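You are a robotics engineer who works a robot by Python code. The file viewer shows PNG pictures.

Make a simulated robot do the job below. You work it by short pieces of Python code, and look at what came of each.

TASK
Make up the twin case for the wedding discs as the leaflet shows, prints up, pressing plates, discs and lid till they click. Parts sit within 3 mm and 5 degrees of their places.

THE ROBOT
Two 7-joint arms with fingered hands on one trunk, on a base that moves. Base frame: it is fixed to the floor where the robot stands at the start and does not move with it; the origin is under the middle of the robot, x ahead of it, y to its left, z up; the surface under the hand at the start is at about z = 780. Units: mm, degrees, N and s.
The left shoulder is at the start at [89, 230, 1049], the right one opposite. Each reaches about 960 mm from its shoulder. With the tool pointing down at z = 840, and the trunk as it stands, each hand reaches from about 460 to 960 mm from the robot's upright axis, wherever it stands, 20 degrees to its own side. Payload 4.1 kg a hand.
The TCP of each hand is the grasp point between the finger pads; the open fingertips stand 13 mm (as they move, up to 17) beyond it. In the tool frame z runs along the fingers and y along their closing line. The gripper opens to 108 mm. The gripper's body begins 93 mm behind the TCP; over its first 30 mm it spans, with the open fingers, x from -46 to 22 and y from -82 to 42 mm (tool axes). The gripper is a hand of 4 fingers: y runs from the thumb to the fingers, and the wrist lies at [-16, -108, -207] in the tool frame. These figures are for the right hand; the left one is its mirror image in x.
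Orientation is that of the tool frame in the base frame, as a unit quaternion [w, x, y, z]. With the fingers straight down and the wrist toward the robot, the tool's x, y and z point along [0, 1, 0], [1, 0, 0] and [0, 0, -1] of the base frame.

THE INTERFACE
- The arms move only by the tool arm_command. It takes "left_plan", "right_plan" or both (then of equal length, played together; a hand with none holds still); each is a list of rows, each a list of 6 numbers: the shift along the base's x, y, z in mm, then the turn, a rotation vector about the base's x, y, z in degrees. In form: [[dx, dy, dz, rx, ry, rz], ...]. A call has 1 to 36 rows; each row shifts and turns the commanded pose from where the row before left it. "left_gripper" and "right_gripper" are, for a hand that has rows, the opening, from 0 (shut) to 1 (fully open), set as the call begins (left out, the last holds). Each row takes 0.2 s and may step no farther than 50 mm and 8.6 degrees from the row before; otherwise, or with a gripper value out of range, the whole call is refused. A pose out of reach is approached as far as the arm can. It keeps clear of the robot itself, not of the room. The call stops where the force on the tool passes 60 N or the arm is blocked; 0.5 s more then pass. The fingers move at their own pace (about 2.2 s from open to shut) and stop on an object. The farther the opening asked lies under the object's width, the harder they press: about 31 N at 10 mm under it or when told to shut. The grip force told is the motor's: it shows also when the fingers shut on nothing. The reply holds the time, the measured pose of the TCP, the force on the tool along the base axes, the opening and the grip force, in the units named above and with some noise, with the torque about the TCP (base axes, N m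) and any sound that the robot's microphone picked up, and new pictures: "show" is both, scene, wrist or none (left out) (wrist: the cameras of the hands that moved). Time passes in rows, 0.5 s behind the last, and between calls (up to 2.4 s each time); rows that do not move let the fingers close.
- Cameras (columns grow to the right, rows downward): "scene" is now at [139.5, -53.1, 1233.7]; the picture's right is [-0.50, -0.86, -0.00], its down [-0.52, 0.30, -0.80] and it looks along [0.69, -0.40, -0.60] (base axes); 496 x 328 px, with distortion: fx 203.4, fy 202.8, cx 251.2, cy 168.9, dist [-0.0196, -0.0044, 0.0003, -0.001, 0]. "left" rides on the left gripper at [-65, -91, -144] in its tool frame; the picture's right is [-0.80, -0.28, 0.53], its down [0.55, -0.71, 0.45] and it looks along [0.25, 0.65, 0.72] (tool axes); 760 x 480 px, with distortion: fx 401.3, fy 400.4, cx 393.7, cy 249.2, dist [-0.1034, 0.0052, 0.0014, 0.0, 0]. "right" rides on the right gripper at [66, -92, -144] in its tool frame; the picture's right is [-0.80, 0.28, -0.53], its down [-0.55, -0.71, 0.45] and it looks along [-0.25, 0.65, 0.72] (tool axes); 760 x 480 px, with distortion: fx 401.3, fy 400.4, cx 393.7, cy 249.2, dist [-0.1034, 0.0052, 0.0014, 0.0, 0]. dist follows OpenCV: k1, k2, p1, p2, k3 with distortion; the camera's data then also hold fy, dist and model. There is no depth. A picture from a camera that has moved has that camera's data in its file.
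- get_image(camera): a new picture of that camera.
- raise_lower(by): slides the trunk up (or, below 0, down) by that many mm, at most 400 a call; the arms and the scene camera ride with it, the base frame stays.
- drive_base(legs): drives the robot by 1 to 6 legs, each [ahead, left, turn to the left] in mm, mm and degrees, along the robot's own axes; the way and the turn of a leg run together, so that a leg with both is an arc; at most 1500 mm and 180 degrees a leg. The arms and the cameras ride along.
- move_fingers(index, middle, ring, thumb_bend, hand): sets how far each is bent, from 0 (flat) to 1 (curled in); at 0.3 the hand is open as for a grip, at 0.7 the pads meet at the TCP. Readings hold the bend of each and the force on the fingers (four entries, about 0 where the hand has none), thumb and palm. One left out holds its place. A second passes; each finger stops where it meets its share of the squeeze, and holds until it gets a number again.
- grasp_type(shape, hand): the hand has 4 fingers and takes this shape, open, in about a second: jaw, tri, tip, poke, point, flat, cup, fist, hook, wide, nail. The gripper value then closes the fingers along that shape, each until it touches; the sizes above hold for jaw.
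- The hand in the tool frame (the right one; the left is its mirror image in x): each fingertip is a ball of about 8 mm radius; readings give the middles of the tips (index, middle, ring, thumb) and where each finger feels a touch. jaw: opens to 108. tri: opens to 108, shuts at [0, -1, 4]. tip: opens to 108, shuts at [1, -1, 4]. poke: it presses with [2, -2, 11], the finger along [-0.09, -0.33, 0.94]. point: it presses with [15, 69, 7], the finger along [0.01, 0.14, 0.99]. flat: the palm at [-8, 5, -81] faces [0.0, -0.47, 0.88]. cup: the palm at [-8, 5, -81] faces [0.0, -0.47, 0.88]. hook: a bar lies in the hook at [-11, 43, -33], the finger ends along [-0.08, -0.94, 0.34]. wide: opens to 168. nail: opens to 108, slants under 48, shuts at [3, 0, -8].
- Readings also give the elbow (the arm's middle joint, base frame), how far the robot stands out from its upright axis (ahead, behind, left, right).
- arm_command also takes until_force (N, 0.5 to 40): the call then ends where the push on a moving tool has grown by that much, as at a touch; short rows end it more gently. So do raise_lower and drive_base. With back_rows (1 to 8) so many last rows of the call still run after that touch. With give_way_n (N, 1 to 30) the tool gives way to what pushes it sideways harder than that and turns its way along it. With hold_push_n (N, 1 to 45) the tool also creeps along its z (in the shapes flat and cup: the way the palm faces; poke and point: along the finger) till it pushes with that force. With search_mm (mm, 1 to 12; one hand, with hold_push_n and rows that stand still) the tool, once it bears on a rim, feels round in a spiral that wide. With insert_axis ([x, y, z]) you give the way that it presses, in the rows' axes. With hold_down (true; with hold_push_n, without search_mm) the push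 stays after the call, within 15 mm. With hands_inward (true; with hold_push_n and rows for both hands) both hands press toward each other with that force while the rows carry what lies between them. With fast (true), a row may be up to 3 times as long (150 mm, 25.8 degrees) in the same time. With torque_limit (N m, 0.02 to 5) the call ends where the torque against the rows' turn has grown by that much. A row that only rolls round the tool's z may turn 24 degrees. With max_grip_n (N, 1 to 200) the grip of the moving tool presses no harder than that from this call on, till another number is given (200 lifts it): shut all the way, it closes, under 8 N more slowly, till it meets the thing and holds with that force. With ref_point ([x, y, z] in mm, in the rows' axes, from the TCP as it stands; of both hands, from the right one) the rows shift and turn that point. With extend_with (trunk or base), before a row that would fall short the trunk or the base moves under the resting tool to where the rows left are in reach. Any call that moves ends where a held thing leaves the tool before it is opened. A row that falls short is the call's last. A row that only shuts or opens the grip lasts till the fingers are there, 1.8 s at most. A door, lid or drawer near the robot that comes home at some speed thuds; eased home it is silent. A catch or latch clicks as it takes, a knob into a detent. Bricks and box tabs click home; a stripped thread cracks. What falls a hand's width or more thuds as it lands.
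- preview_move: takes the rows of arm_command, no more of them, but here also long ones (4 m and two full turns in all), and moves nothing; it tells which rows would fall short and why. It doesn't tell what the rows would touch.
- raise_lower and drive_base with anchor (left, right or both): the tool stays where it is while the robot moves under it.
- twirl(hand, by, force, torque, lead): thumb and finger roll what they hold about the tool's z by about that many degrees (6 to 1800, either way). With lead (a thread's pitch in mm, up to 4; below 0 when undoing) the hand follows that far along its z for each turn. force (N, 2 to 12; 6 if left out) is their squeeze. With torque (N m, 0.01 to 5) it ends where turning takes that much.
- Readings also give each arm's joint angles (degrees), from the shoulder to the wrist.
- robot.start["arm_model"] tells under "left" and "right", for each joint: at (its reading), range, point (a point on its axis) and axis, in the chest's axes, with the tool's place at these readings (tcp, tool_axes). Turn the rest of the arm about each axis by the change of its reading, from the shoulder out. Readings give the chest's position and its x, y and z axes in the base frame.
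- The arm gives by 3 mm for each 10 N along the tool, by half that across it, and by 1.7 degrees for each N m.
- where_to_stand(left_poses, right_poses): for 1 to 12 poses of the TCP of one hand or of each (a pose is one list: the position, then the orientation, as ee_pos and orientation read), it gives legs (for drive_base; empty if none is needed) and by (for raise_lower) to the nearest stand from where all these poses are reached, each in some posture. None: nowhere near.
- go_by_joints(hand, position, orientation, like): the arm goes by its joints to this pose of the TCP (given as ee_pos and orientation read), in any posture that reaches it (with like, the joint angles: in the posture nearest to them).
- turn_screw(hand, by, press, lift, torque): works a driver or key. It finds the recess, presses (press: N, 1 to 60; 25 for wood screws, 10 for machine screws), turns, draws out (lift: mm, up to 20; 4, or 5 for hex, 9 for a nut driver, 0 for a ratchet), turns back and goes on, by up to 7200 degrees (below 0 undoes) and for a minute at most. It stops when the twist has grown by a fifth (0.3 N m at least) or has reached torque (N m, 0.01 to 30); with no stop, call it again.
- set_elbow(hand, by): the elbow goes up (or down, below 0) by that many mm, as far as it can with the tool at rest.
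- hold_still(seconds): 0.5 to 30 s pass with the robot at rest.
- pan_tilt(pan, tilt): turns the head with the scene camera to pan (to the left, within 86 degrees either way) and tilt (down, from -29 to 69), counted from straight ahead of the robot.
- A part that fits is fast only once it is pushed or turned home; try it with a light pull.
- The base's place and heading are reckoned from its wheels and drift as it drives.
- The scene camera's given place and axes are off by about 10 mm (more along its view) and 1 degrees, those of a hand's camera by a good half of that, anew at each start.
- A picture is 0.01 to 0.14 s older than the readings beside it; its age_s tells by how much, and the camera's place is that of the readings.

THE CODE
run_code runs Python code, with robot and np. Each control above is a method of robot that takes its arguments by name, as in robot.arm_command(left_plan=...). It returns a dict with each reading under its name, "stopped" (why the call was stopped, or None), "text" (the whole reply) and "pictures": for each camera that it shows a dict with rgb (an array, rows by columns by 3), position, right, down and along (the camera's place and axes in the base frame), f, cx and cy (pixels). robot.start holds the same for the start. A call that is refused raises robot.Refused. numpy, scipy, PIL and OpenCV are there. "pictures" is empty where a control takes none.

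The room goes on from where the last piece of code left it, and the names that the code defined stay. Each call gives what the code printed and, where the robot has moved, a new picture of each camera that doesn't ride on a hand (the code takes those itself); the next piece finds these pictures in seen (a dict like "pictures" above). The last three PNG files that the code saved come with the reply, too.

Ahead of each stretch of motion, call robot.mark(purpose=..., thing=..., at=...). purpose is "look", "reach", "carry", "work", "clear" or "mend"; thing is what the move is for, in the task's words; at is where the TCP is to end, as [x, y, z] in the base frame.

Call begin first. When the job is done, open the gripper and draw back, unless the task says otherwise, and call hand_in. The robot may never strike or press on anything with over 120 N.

Request:
begin()

```text
The code runs in /workdir/runs/start0.
clock: 0.0
left_ee_pos: [662.1, -111.3, 1114.8]
left_orientation: [-0.001, 0.707, 0.707, 0.0]
left_ft_force: [0.4, -0.7, -0.2]
left_wrist_torque: [0.03, -0.03, -0.01]
left_finger_gap: 107.5
left_finger_force: 0.1
left_shape: jaw
left_bend: [0.3, 0.3, 0.3, 0.3]
left_finger forces: [0.0, 0.1, 0.1, 0.0, 0.0, 0.0]
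left_fingertips: [[-8.9, 60.9, 4.2], [10.3, 61.8, 3.9], [28.5, 61.9, -0.5], [6.6, -60.1, 2.4]]
left_joint angles: [118.6, 26.2, -71.8, 57.5, -97.7, 88.6, -123.2]
left_elbow: [420.6, 202.1, 1240.4]
right_ee_pos: [399.9, -544.5, 1087.9]
right_orientation: [-0.001, 0.707, 0.707, 0.0]
right_ft_force: [-0.6, 0.1, 0.4]
right_wrist_torque: [-0.04, 0.02, 0.0]
right_finger_gap: 107.7
right_finger_force: 0.1
right_shape: jaw
right_bend: [0.3, 0.3, 0.3, 0.3]
right_finger forces: [0.0, 0.0, 0.1, 0.1, 0.0, 0.0]
right_fingertips: [[9.3, 60.9, 4.1], [-9.3, 61.7, 4.3], [-27.8, 62.2, 0.5], [-6.2, -60.7, 2.4]]
right_joint angles: [-8.7, 89.3, 59.9, 119.3, 98.2, -102.1, 27.8]
right_elbow: [69.5, -623.5, 1039.5]
trunk travel left (down, up): [-525.0, 415.0]
robot x, y, heading: [2.0, -1.3, -0.1]
stands out: [744.0, 289.0, 299.0, 695.0]
chest position: [3.3, -2.9, 1017.9]
chest axes: [[1.0, 0.0, -0.0032], [0.0, 1.0, 0.0025], [0.0032, -0.0025, 1.0]]
head pan, tilt: [-30.3, 36.9]
at 0 s; pictures: scene
```

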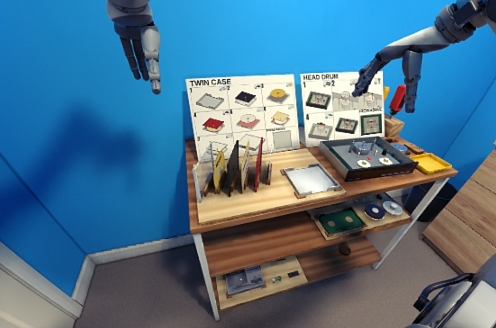

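```python
import numpy as np, cv2, os
from PIL import Image
print(robot.start.keys())
print(robot.start['arm_model'])
def save(p,name,scale=1):
    im=Image.fromarray(np.asarray(p['rgb']).astype(np.uint8))
    if scale!=1: im=im.resize((int(im.width*scale),int(im.height*scale)),Image.LANCZOS)
    im.save(name)
P={}
for c in ['scene','left','right']:
    r=robot.get_image(camera=c)
    print(r.keys())
    p=r['pictures'][c]; P[c]=p
    print({k:v for k,v in p.items() if k!='rgb'})
    save(p,c+'.png',3 if c=='scene' else 2)
```

```text
dict_keys(['stopped', 'text', 'clock', 'left_ee_pos', 'left_orientation', 'left_ft_force', 'left_wrist_torque', 'left_finger_gap', 'left_finger_force', 'left_shape', 'left_bend', 'left_finger forces', 'left_fingertips', 'left_joint angles', 'left_elbow', 'right_ee_pos', 'right_orientation', 'right_ft_force', 'right_wrist_torque', 'right_finger_gap', 'right_finger_force', 'right_shape', 'right_bend', 'right_finger forces', 'right_fingertips', 'right_joint angles', 'right_elbow', 'trunk travel left (down, up)', 'robot x, y, heading', 'stands out', 'chest position', 'chest axes', 'head pan, tilt', 'pictures', 'arm_model'])
{'left': {'at': [118.58, 26.22, -71.83, 57.46, -97.73, 88.59, -123.19], 'range': [[-66.0, 170.0], [-23.0, 147.0], [-147.0, 147.0], [2.0, 144.0], [-164.0, 164.0], [-115.0, 115.0], [-172.0, 172.0]], 'point': [[66.7, 168.2, 0.1], [85.7, 232.4, 30.7], [185.1, 233.7, 88.2], [416.6, 205.4, 224.1], [487.5, 134.4, 269.8], [545.2, -89.0, 307.7], [578.5, -89.1, 263.9]], 'axis': [[0.0009, -0.9561, -0.2931], [-0.481, -0.2574, 0.8381], [-0.8657, -0.0117, -0.5005], [0.5003, -0.0567, -0.864], [-0.4502, 0.8353, -0.3155], [0.6656, 0.5495, 0.505], [-0.6061, 0.0032, 0.7954]], 'slides': [False, False, False, False, False, False, False], 'tcp':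 [654.5, -106.0, 101.4], 'tool_axes': [[0.0, 1.0, -0.004], [1.0, 0.0, 0.0054], [0.0054, -0.004, -1.0]]}, 'right': {'at': [-8.69, 89.34, 59.93, 119.28, 98.25, -102.06, 27.84], 'range': [[-66.0, 170.0], [-23.0, 147.0], [-147.0, 147.0], [2.0, 144.0], [-164.0, 164.0], [-115.0, 115.0], [-172.0, 172.0]], 'point': [[66.7, -163.1, 0.9], [63.4, -236.6, 1.3], [58.1, -351.4, 0.7], [65.2, -620.1, 23.9], [132.7, -599.6, 108.6], [282.8, -554.0, 281.8], [316.2, -554.2, 238.1]], 'axis': [[-0.001, -0.9546, 0.2979], [-0.989, 0.045, 0.1411], [-0.0463, -0.9989, -0.0059], [-0.7854, 0.0328, 0.6182], [0.5611, 0.4595, 0.6885], [0.3714, -0.8831, 0.2867], [0.6062, -0.0032, -0.7953]], 'slides': [False, False, False, False, False, False, False], 'tcp': [392.2, -538.6, 75.4], 'tool_axes': [[0.0, 1.0, -0.004], [1.0, 0.0, 0.0055], [0.0055, -0.004, -1.0]]}}
dict_keys(['stopped', 'text', 'taken', 'pictures'])
{'position': array([ 139.5,  -53.1, 1233.7]), 'right': array([-5.040e-01, -8.637e-01, -5.000e-04]), 'down': array([-0.5213,  0.3047, -0.7971]), 'along': array([ 0.6887, -0.4015, -0.6038]), 'f': 203.4, 'cx': 251.2, 'cy': 168.9, 'fy': 202.8, 'dist': array([-0.0196, -0.0044,  0.0003, -0.001 ,  0.    ]), 'model': 'radial', 'age_s': 0.125}
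dict_keys(['stopped', 'text', 'taken', 'pictures'])
{'position': array([ 571.5, -177.4, 1258.6]), 'right': array([-0.2828, -0.7976, -0.5329]), 'down': array([-0.7064,  0.549 , -0.4468]), 'along': array([ 0.6489,  0.25  , -0.7187]), 'f': 401.3, 'cx': 393.7, 'cy': 249.2, 'fy': 400.4, 'dist': array([-0.1034,  0.0052,  0.0014,  0.    ,  0.    ]), 'model': 'radial', 'age_s': 0.114}
dict_keys(['stopped', 'text', 'taken', 'pictures'])
{'position': array([ 307.9, -478.6, 1234.1]), 'right': array([ 0.2843, -0.7985,  0.5307]), 'down': array([-0.7066, -0.5486, -0.447 ]), 'along': array([ 0.648 , -0.248 , -0.7201]), 'f': 401.3, 'cx': 393.7, 'cy': 249.2, 'fy': 400.4, 'dist': array([-0.1034,  0.0052,  0.0014,  0.    ,  0.    ]), 'model': 'radial', 'age_s': 0.124}
at 0 s; pictures: scene.png, left.png, right.png
```

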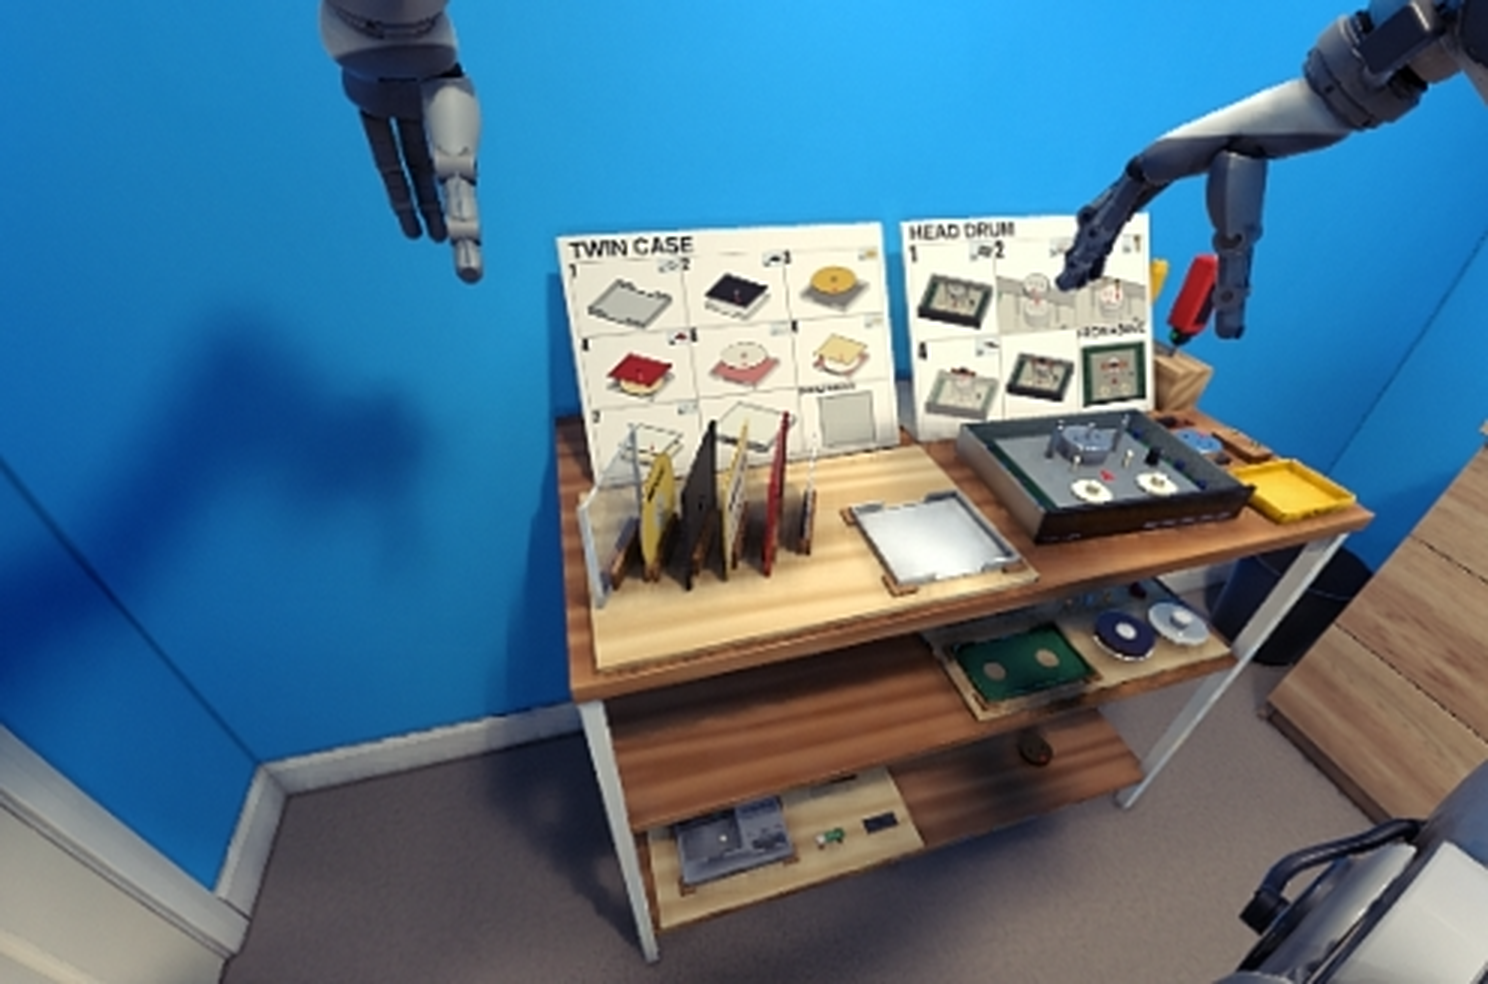

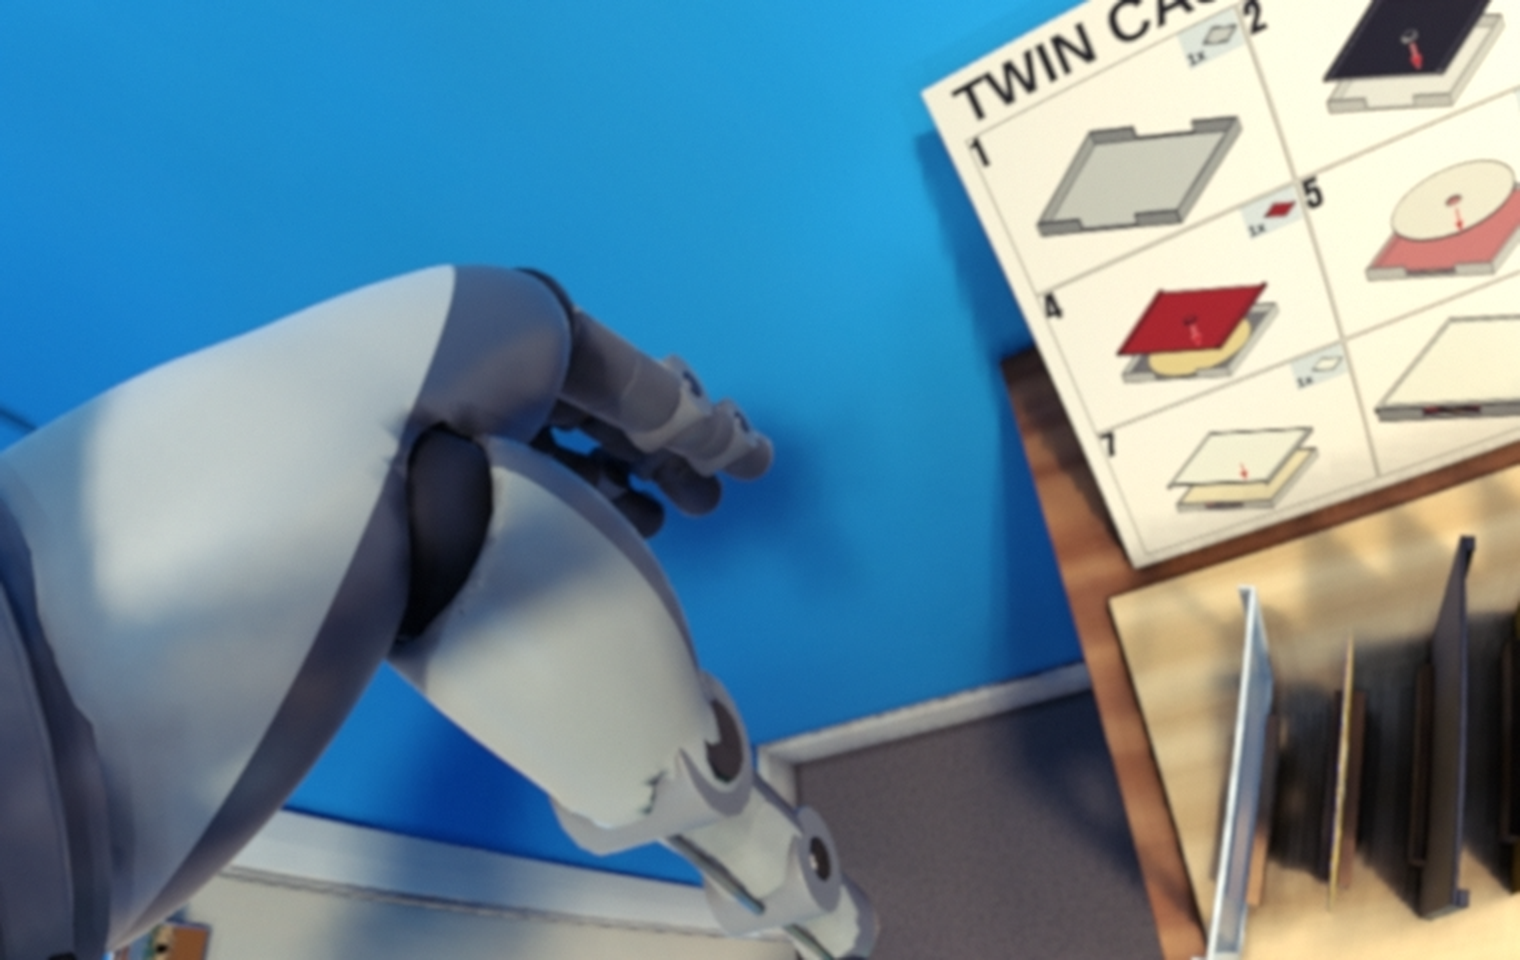

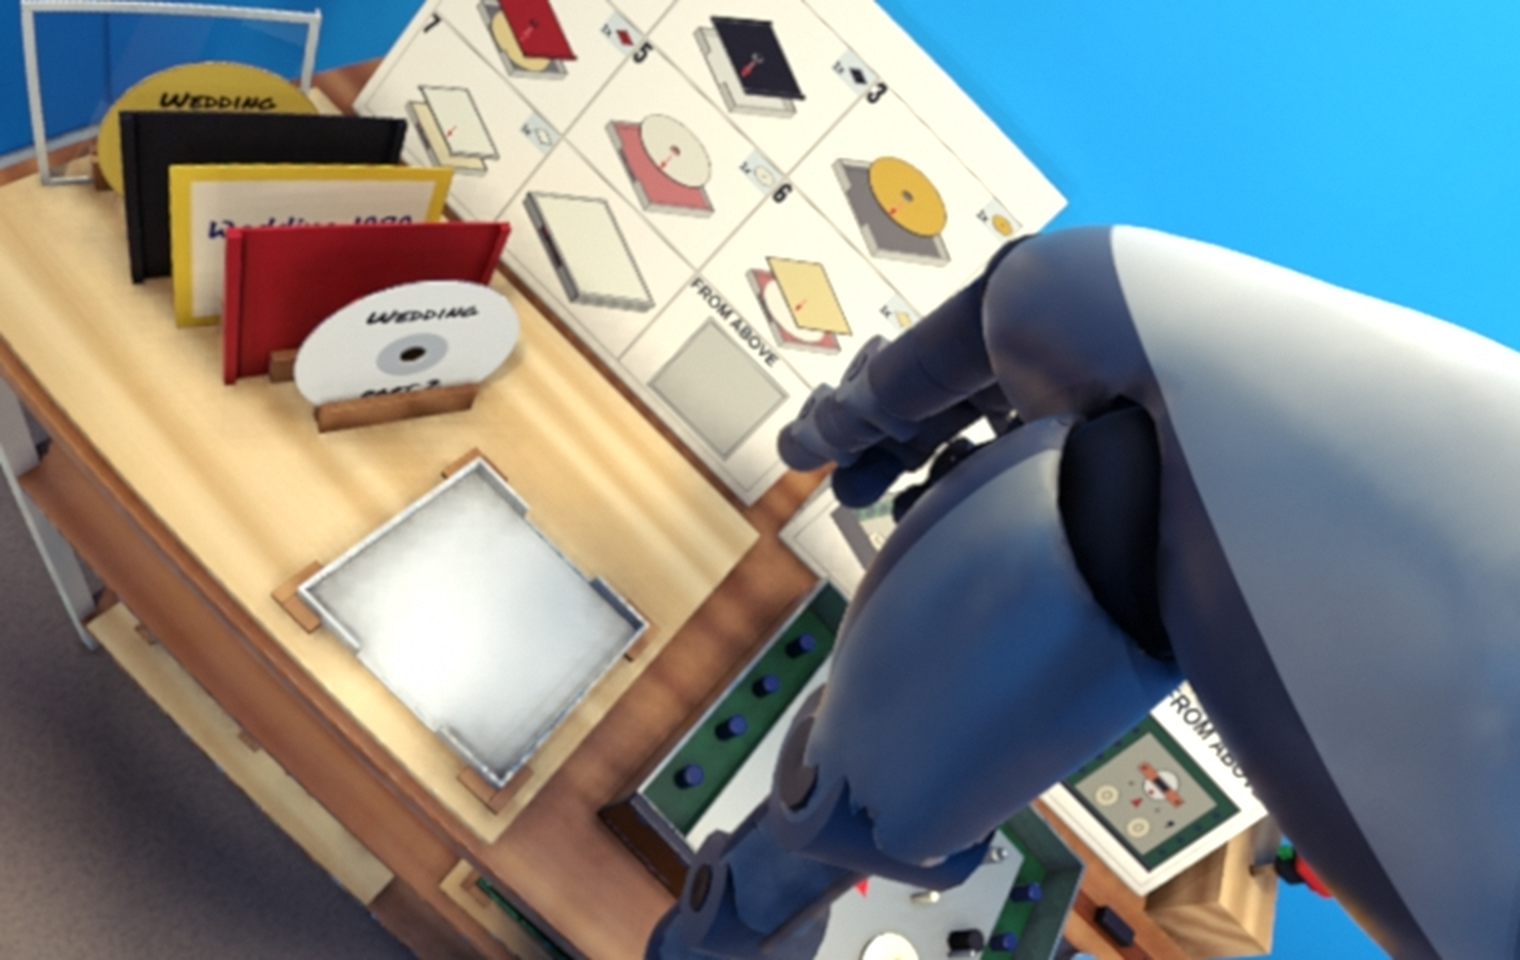

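```python
def grab(c,n=6):
    ims=[];p=None
    for i in range(n):
        p=robot.get_image(camera=c)['pictures'][c]
        ims.append(np.asarray(p['rgb']).astype(np.float32))
    p=dict(p); p['rgb']=np.mean(ims,0)
    return p
def crop(p,box,name,scale=4,sharp=0,grid=0):
    x0,y0,x1,y1=box
    a=np.asarray(p['rgb']).astype(np.float32)[y0:y1,x0:x1]
    a=cv2.resize(a,None,fx=scale,fy=scale,interpolation=cv2.INTER_CUBIC)
    if sharp:
        b=cv2.GaussianBlur(a,(0,0),scale*1.0); a=a+sharp*(a-b)
    a=np.clip(a,0,255).astype(np.uint8).copy()
    if grid:
        for x in range((x0//grid+1)*grid,x1,grid):
            X=int((x-x0+0.5)*scale); cv2.line(a,(X,0),(X,10),(255,0,255),1); cv2.putText(a,str(x),(X-12,22),cv2.FONT_HERSHEY_SIMPLEX,0.4,(255,0,255),1)
        for y in range((y0//grid+1)*grid,y1,grid):
            Y=int((y-y0+0.5)*scale); cv2.line(a,(0,Y),(10,Y),(255,0,255),1); cv2.putText(a,str(y),(12,Y+4),cv2.FONT_HERSHEY_SIMPLEX,0.4,(255,0,255),1)
    Image.fromarray(a).save(name)
for c in ['scene','left','right']: P[c]=grab(c,10)
P0=dict(P)
crop(P['right'],(0,0,300,230),'a.png',5,1,20)
crop(P['right'],(180,0,540,260),'b.png',4,1,20)
crop(P['left'],(450,0,760,300),'c.png',4,1,20)
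```

```text
at 0 s; pictures: a.png, b.png, c.png
```

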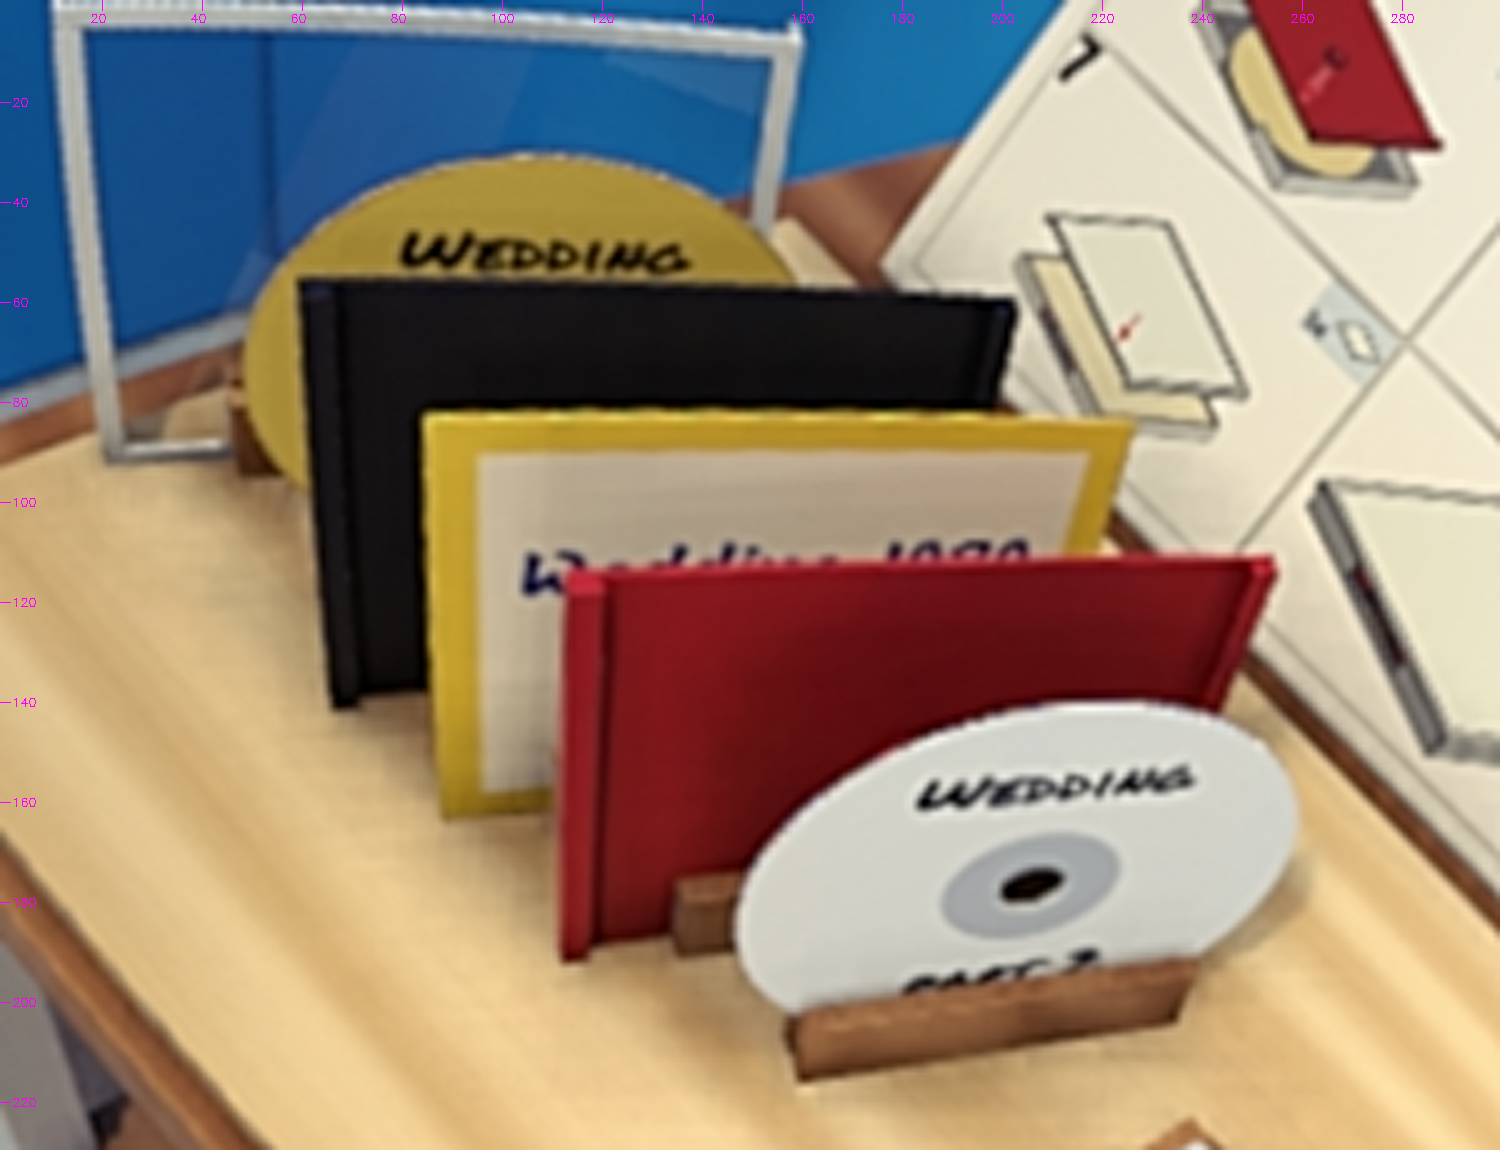

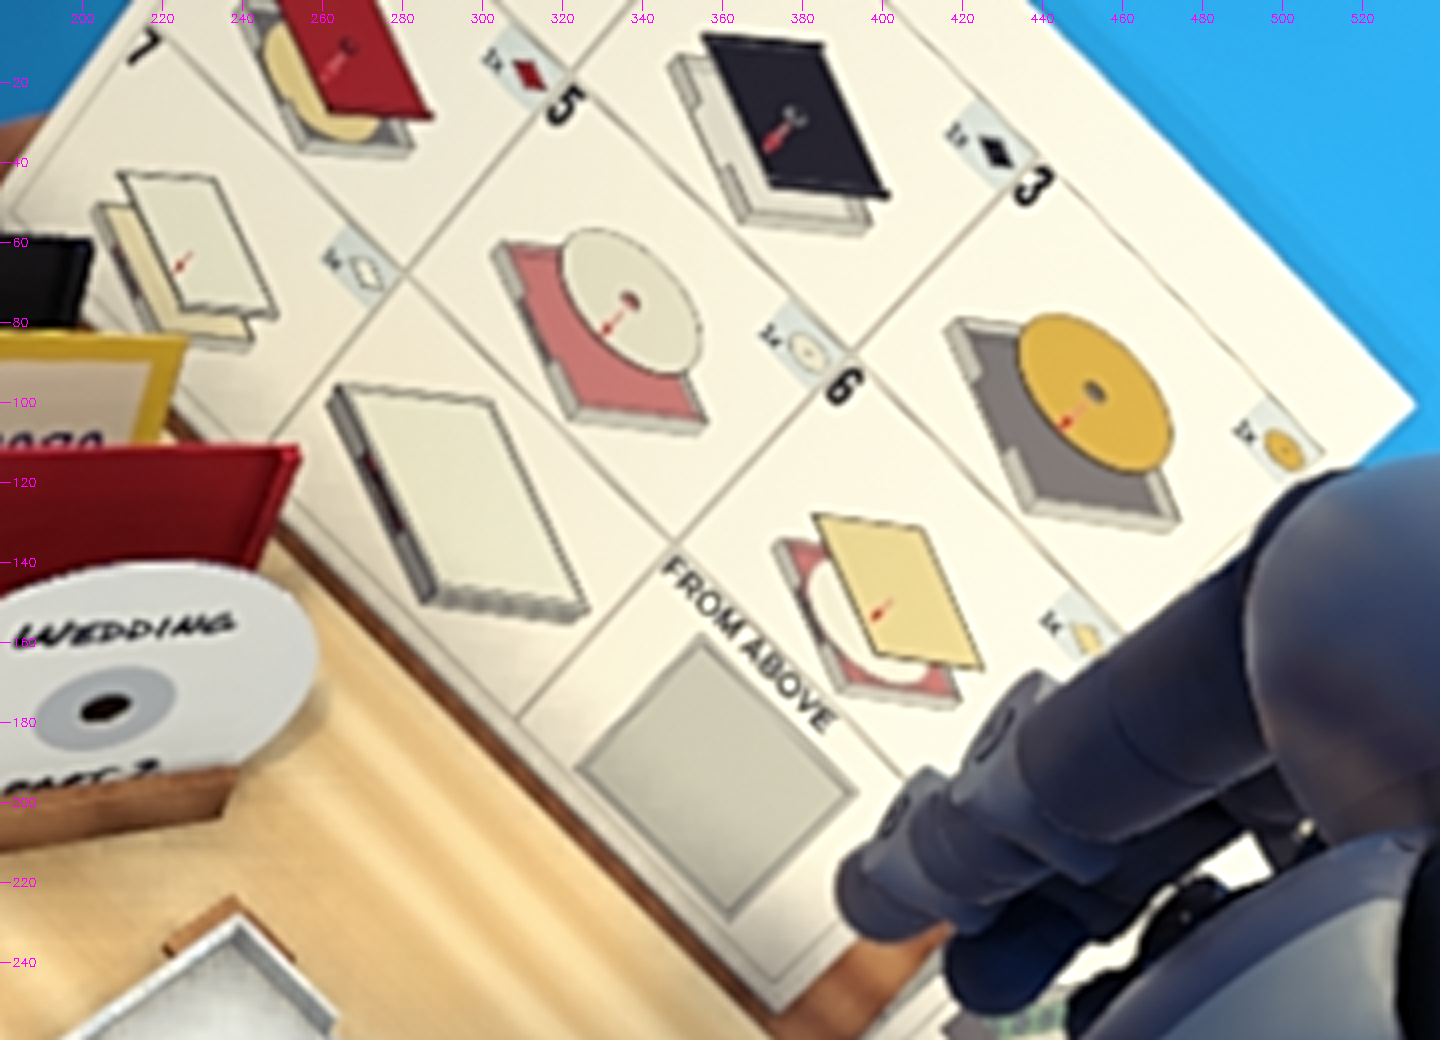

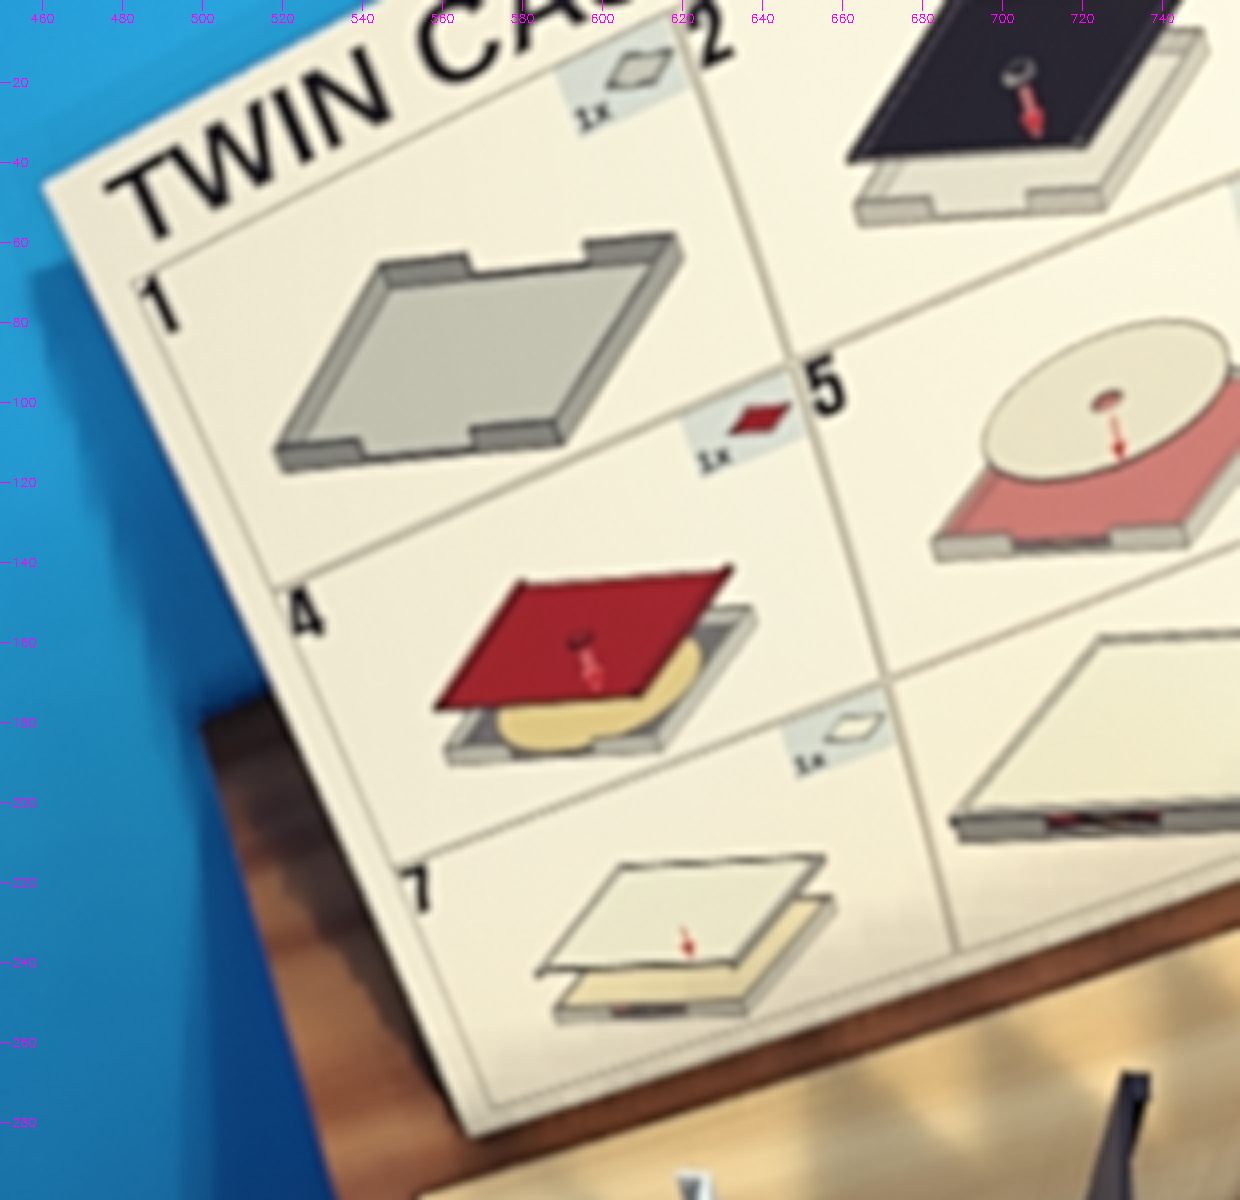

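```python
crop(P['right'],(120,210,340,430),'a.png',6,1,20)
crop(P['left'],(540,240,760,480),'b.png',5,1,20)
crop(P['scene'],(175,110,365,240),'c.png',8,1,10)
```

```text
at 0 s; pictures: a.png, b.png, c.png
```

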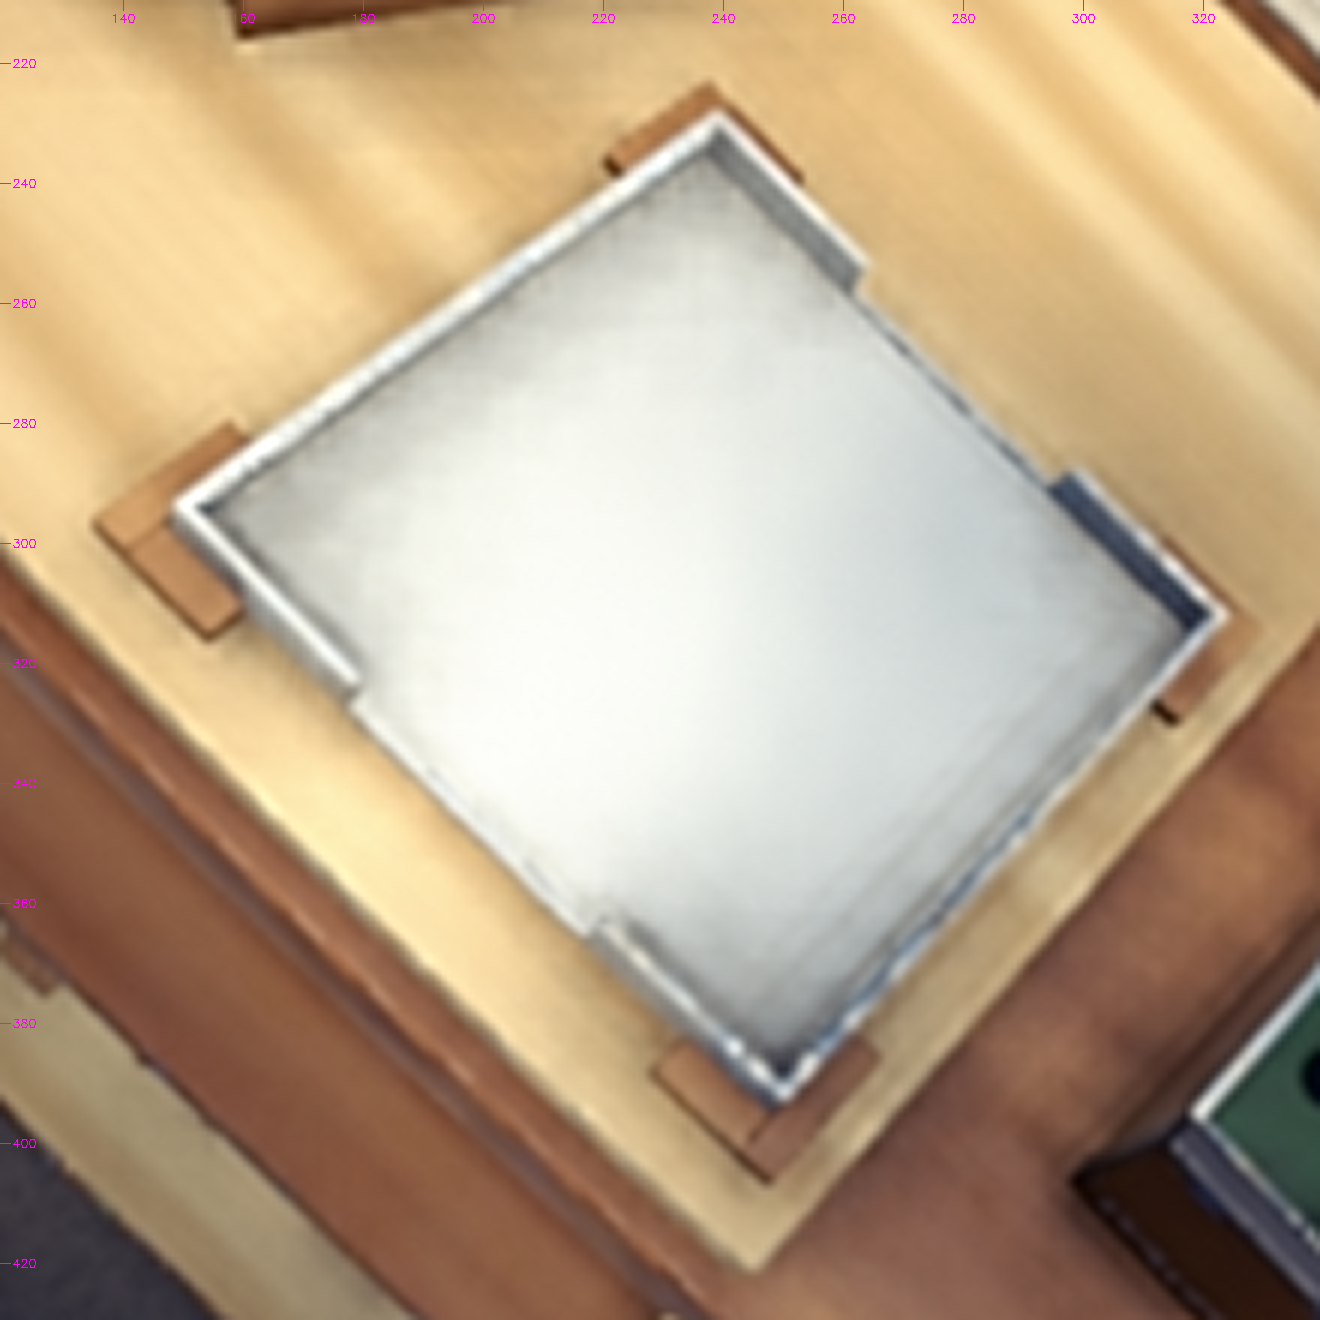

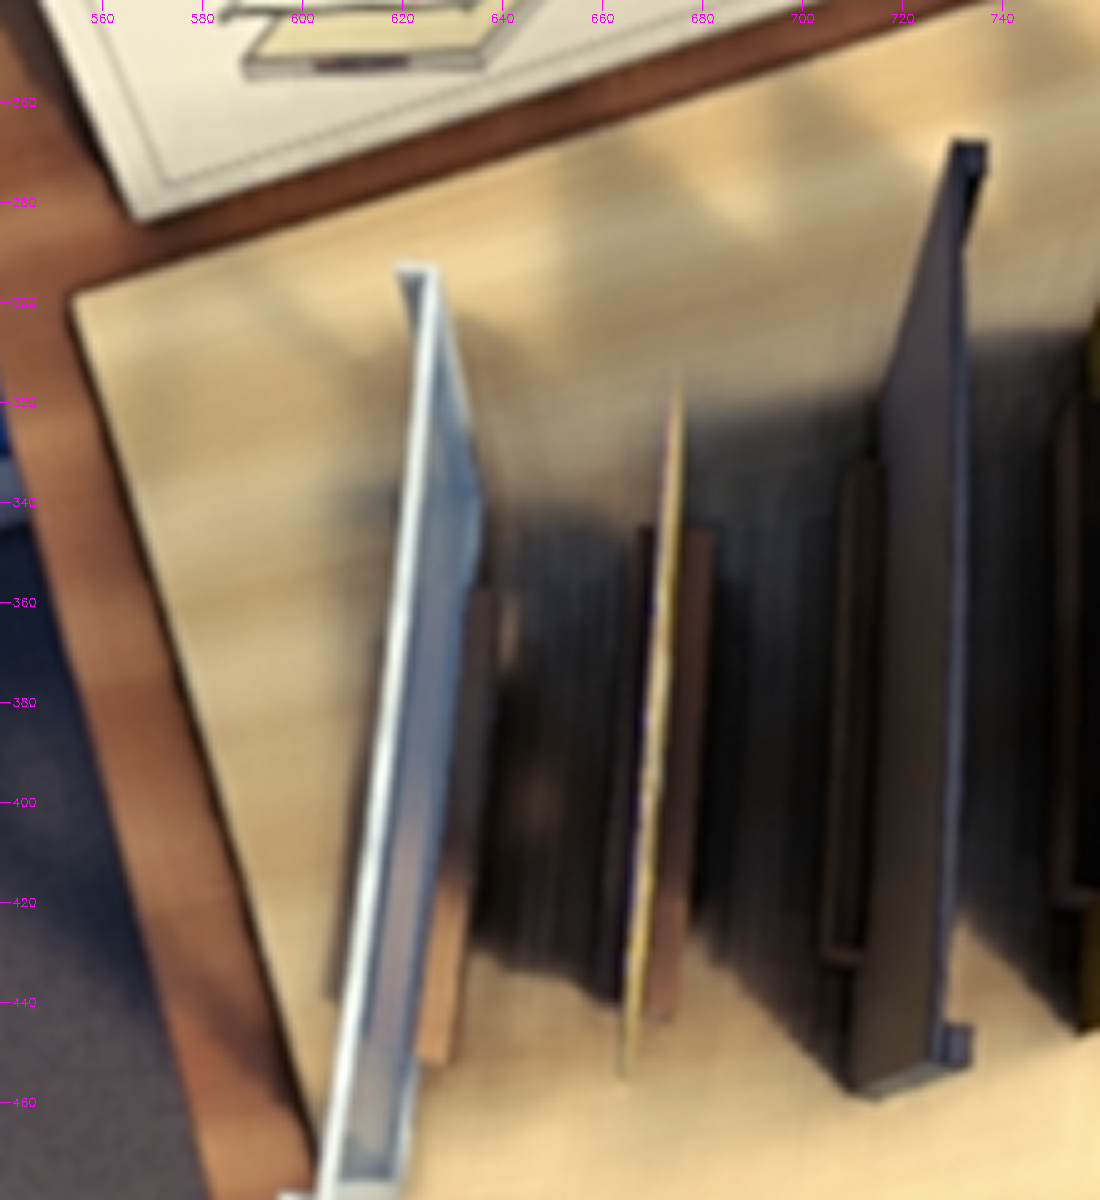

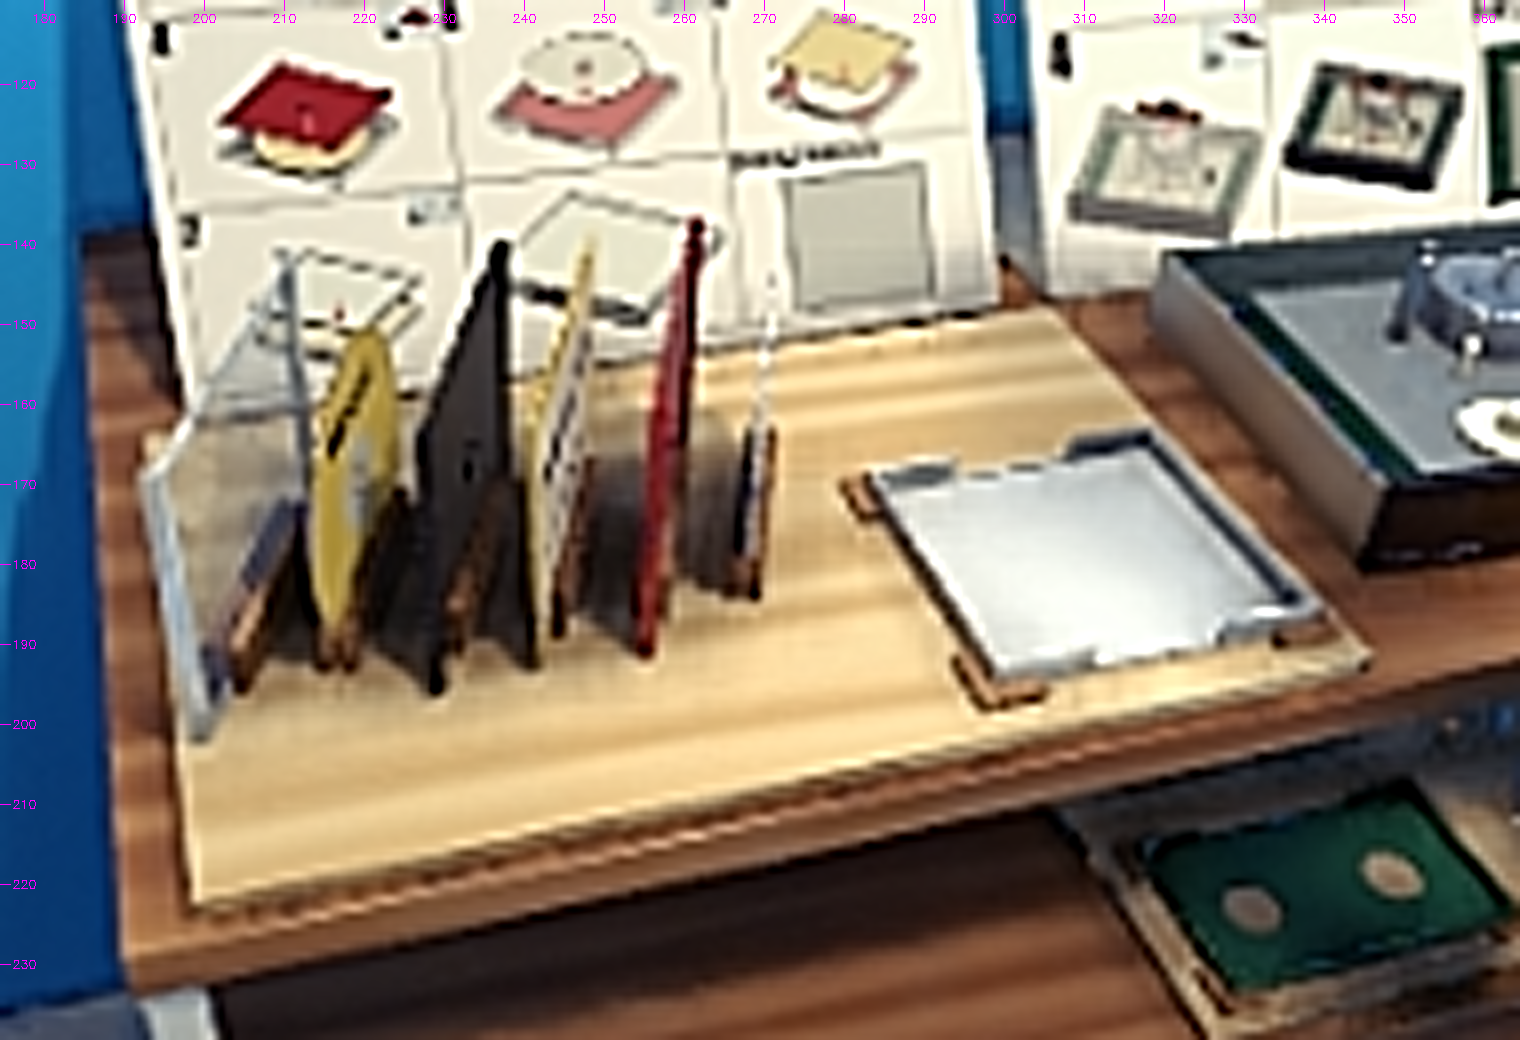

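```python
from scipy.spatial.transform import Rotation as Rot
from scipy.optimize import least_squares
np.set_printoptions(precision=2,suppress=True,linewidth=160)
def KD(p): return np.array([[p['f'],0,p['cx']],[0,p['fy'],p['cy']],[0,0,1.]]),np.array(p['dist'],float)
def RC(p):
    R=np.array([p['right'],p['down'],p['along']],float).T
    U,_,V=np.linalg.svd(R); return U@V
def ray(p,uv):
    K,D=KD(p)
    n=cv2.undistortPointsIter(np.array([[uv]],float),K,D,None,None,(3,100,1e-10))[0,0]
    d=RC(p)@np.array([n[0],n[1],1.]); return np.array(p['position'],float),d/np.linalg.norm(d)
def proj(p,X):
    K,D=KD(p); X=np.atleast_2d(np.array(X,float))
    Xc=(X-p['position'])@RC(p)
    uv,_=cv2.projectPoints(Xc,np.zeros(3),np.zeros(3),K,D); return uv[:,0]
def onz(p,uv,z):
    o,d=ray(p,uv); return o+d*(z-o[2])/d[2]
def tri(*obs):
    A=np.zeros((3,3));b=np.zeros(3)
    for p,uv in obs:
        o,d=ray(p,uv); M=np.eye(3)-np.outer(d,d); A+=M;b+=M@o
    X=np.linalg.solve(A,b)
    return X,[proj(p,X)[0]-np.array(uv) for p,uv in obs]
def px(x0,y0,s): return lambda X,Y:(x0+X/s-0.5,y0+Y/s-0.5)
r1=px(120,210,6); l1=px(540,240,5); s1=px(175,110,8); r0=px(0,0,5); r2=px(180,0,4); l0=px(450,0,4)
R_,L_,S_=P0['right'],P0['left'],P0['scene']
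pts={
'tray FL(far left)':[(R_,r1(718,112)),(S_,s1(866,467))],
'tray FR':[(R_,r1(1228,612)),(S_,s1(1150,428))],
'tray NR':[(R_,r1(785,1095)),(S_,s1(1322,603))],
'tray NL':[(R_,r1(172,503)),(S_,s1(1000,672))],
'board NR':[(R_,r1(755,1272)),(S_,s1(1372,658))],
'board FR':[(R_,(379,270)),(S_,s1(1050,308))],
'board FL':[(R_,r0(785,218)),(S_,s1(143,437)),(L_,l1(72,297))],
'black far top':[(R_,r0(1015,300)),(S_,s1(503,243)),(L_,l1(985,142))],
'black near top':[(R_,r0(302,285)),(S_,s1(422,440)),(L_,l1(968,1062))],
'black near bot':[(R_,r0(335,708)),(S_,s1(437,693))],
'lid far top':[(R_,r0(802,35)),(S_,s1(288,250)),(L_,l1(435,265))],
'lid near top':[(R_,r0(55,2)),(S_,s1(146,470))],
'lid near bot':[(R_,r0(105,462)),(S_,s1(205,740))],
'red far top':[(R_,r0(1275,560)),(S_,s1(700,217))],
'red near top':[(R_,r0(570,575)),(S_,s1(655,422))],
'red near bot':[(R_,r0(562,960)),(S_,s1(648,658))],
'card far top':[(R_,r0(1135,422)),(S_,s1(592,232))],
'card near top':[(R_,r0(423,412)),(S_,s1(530,425))],
'card near bot':[(R_,r0(442,818)),(S_,s1(540,668))],
'leaf BL':[(R_,r0(882,268)),(S_,s1(192,420)),(L_,l1(138,220))],
'leaf BR':[(R_,r2(778,1012)),(S_,s1(998,300))],
'leaf TR':[(R_,r2(1417,405)),(S_,(293.5,74))],
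'leaf TL':[(L_,l0(42,186)),(S_,(185,78.5))],
}
for k,v in pts.items():
    X,e=tri(*v); print(k,X,np.array(e).round(1).tolist())
```

```text
tray FL(far left) [ 577.11 -434.86  807.68] [[-0.4, 1.3], [-0.3, -0.4]]
tray FR [ 545.81 -575.4   798.32] [[-0.5, 2.3], [-0.6, -0.5]]
tray NR [ 419.25 -542.06  801.56] [[-0.6, 3.1], [-0.9, -0.5]]
tray NL [ 453.73 -402.74  803.68] [[-1.0, 3.5], [-0.9, -0.8]]
board NR [ 396.72 -554.22  782.67] [[-0.3, 1.8], [-0.5, -0.3]]
board FR [ 660.42 -623.74  786.31] [[-0.0, 0.1], [-0.0, -0.0]]
board FL [ 776.47 -174.52  794.98] [[2.7, 0.6], [0.5, -0.4], [-2.5, 4.3]]
black far top [ 664.54 -304.52  916.05] [[2.6, 2.8], [-0.9, -1.1], [0.7, 5.1]]
black near top [ 560.44 -220.69  913.19] [[5.8, 3.6], [-0.9, -1.1], [-0.5, 9.1]]
black near bot [ 557.32 -218.15  793.89] [[-0.2, 0.8], [-0.2, -0.2]]
lid far top [ 691.75 -226.24  921.57] [[2.9, 2.3], [-0.3, -1.0], [-1.4, 5.5]]
lid near top [ 574.71 -133.04  921.71] [[-0.3, 1.0], [-0.2, -0.3]]
lid near bot [ 575.6  -133.3   796.09] [[-0.1, 0.5], [-0.1, -0.1]]
red far top [ 638.37 -383.08  918.1 ] [[-1.0, 2.9], [-0.5, -0.9]]
red near top [ 534.42 -296.26  911.41] [[-1.9, 5.9], [-1.2, -1.6]]
red near bot [ 535.07 -297.75  793.38] [[-0.5, 1.7], [-0.4, -0.5]]
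card far top [ 651.5  -339.98  916.27] [[-0.8, 2.4], [-0.4, -0.7]]
card near top [ 545.68 -254.93  915.77] [[-1.1, 3.5], [-0.7, -1.0]]
card near bot [ 546.7  -256.75  797.56] [[-0.3, 1.1], [-0.3, -0.3]]
leaf BL [ 788.13 -199.55  788.59] [[1.9, 0.7], [0.1, -0.4], [-1.4, 3.0]]
leaf BR [ 682.22 -606.21  785.87] [[-0.2, 0.6], [-0.2, -0.2]]
leaf TR [ 811.76 -640.24 1052.63] [[-2.0, 2.9], [-0.2, -1.1]]
leaf TL [ 909.59 -236.12 1059.04] [[-2.1, 0.9], [0.6, 0.0]]
at 0 s; pictures: none, as the robot has not moved
```

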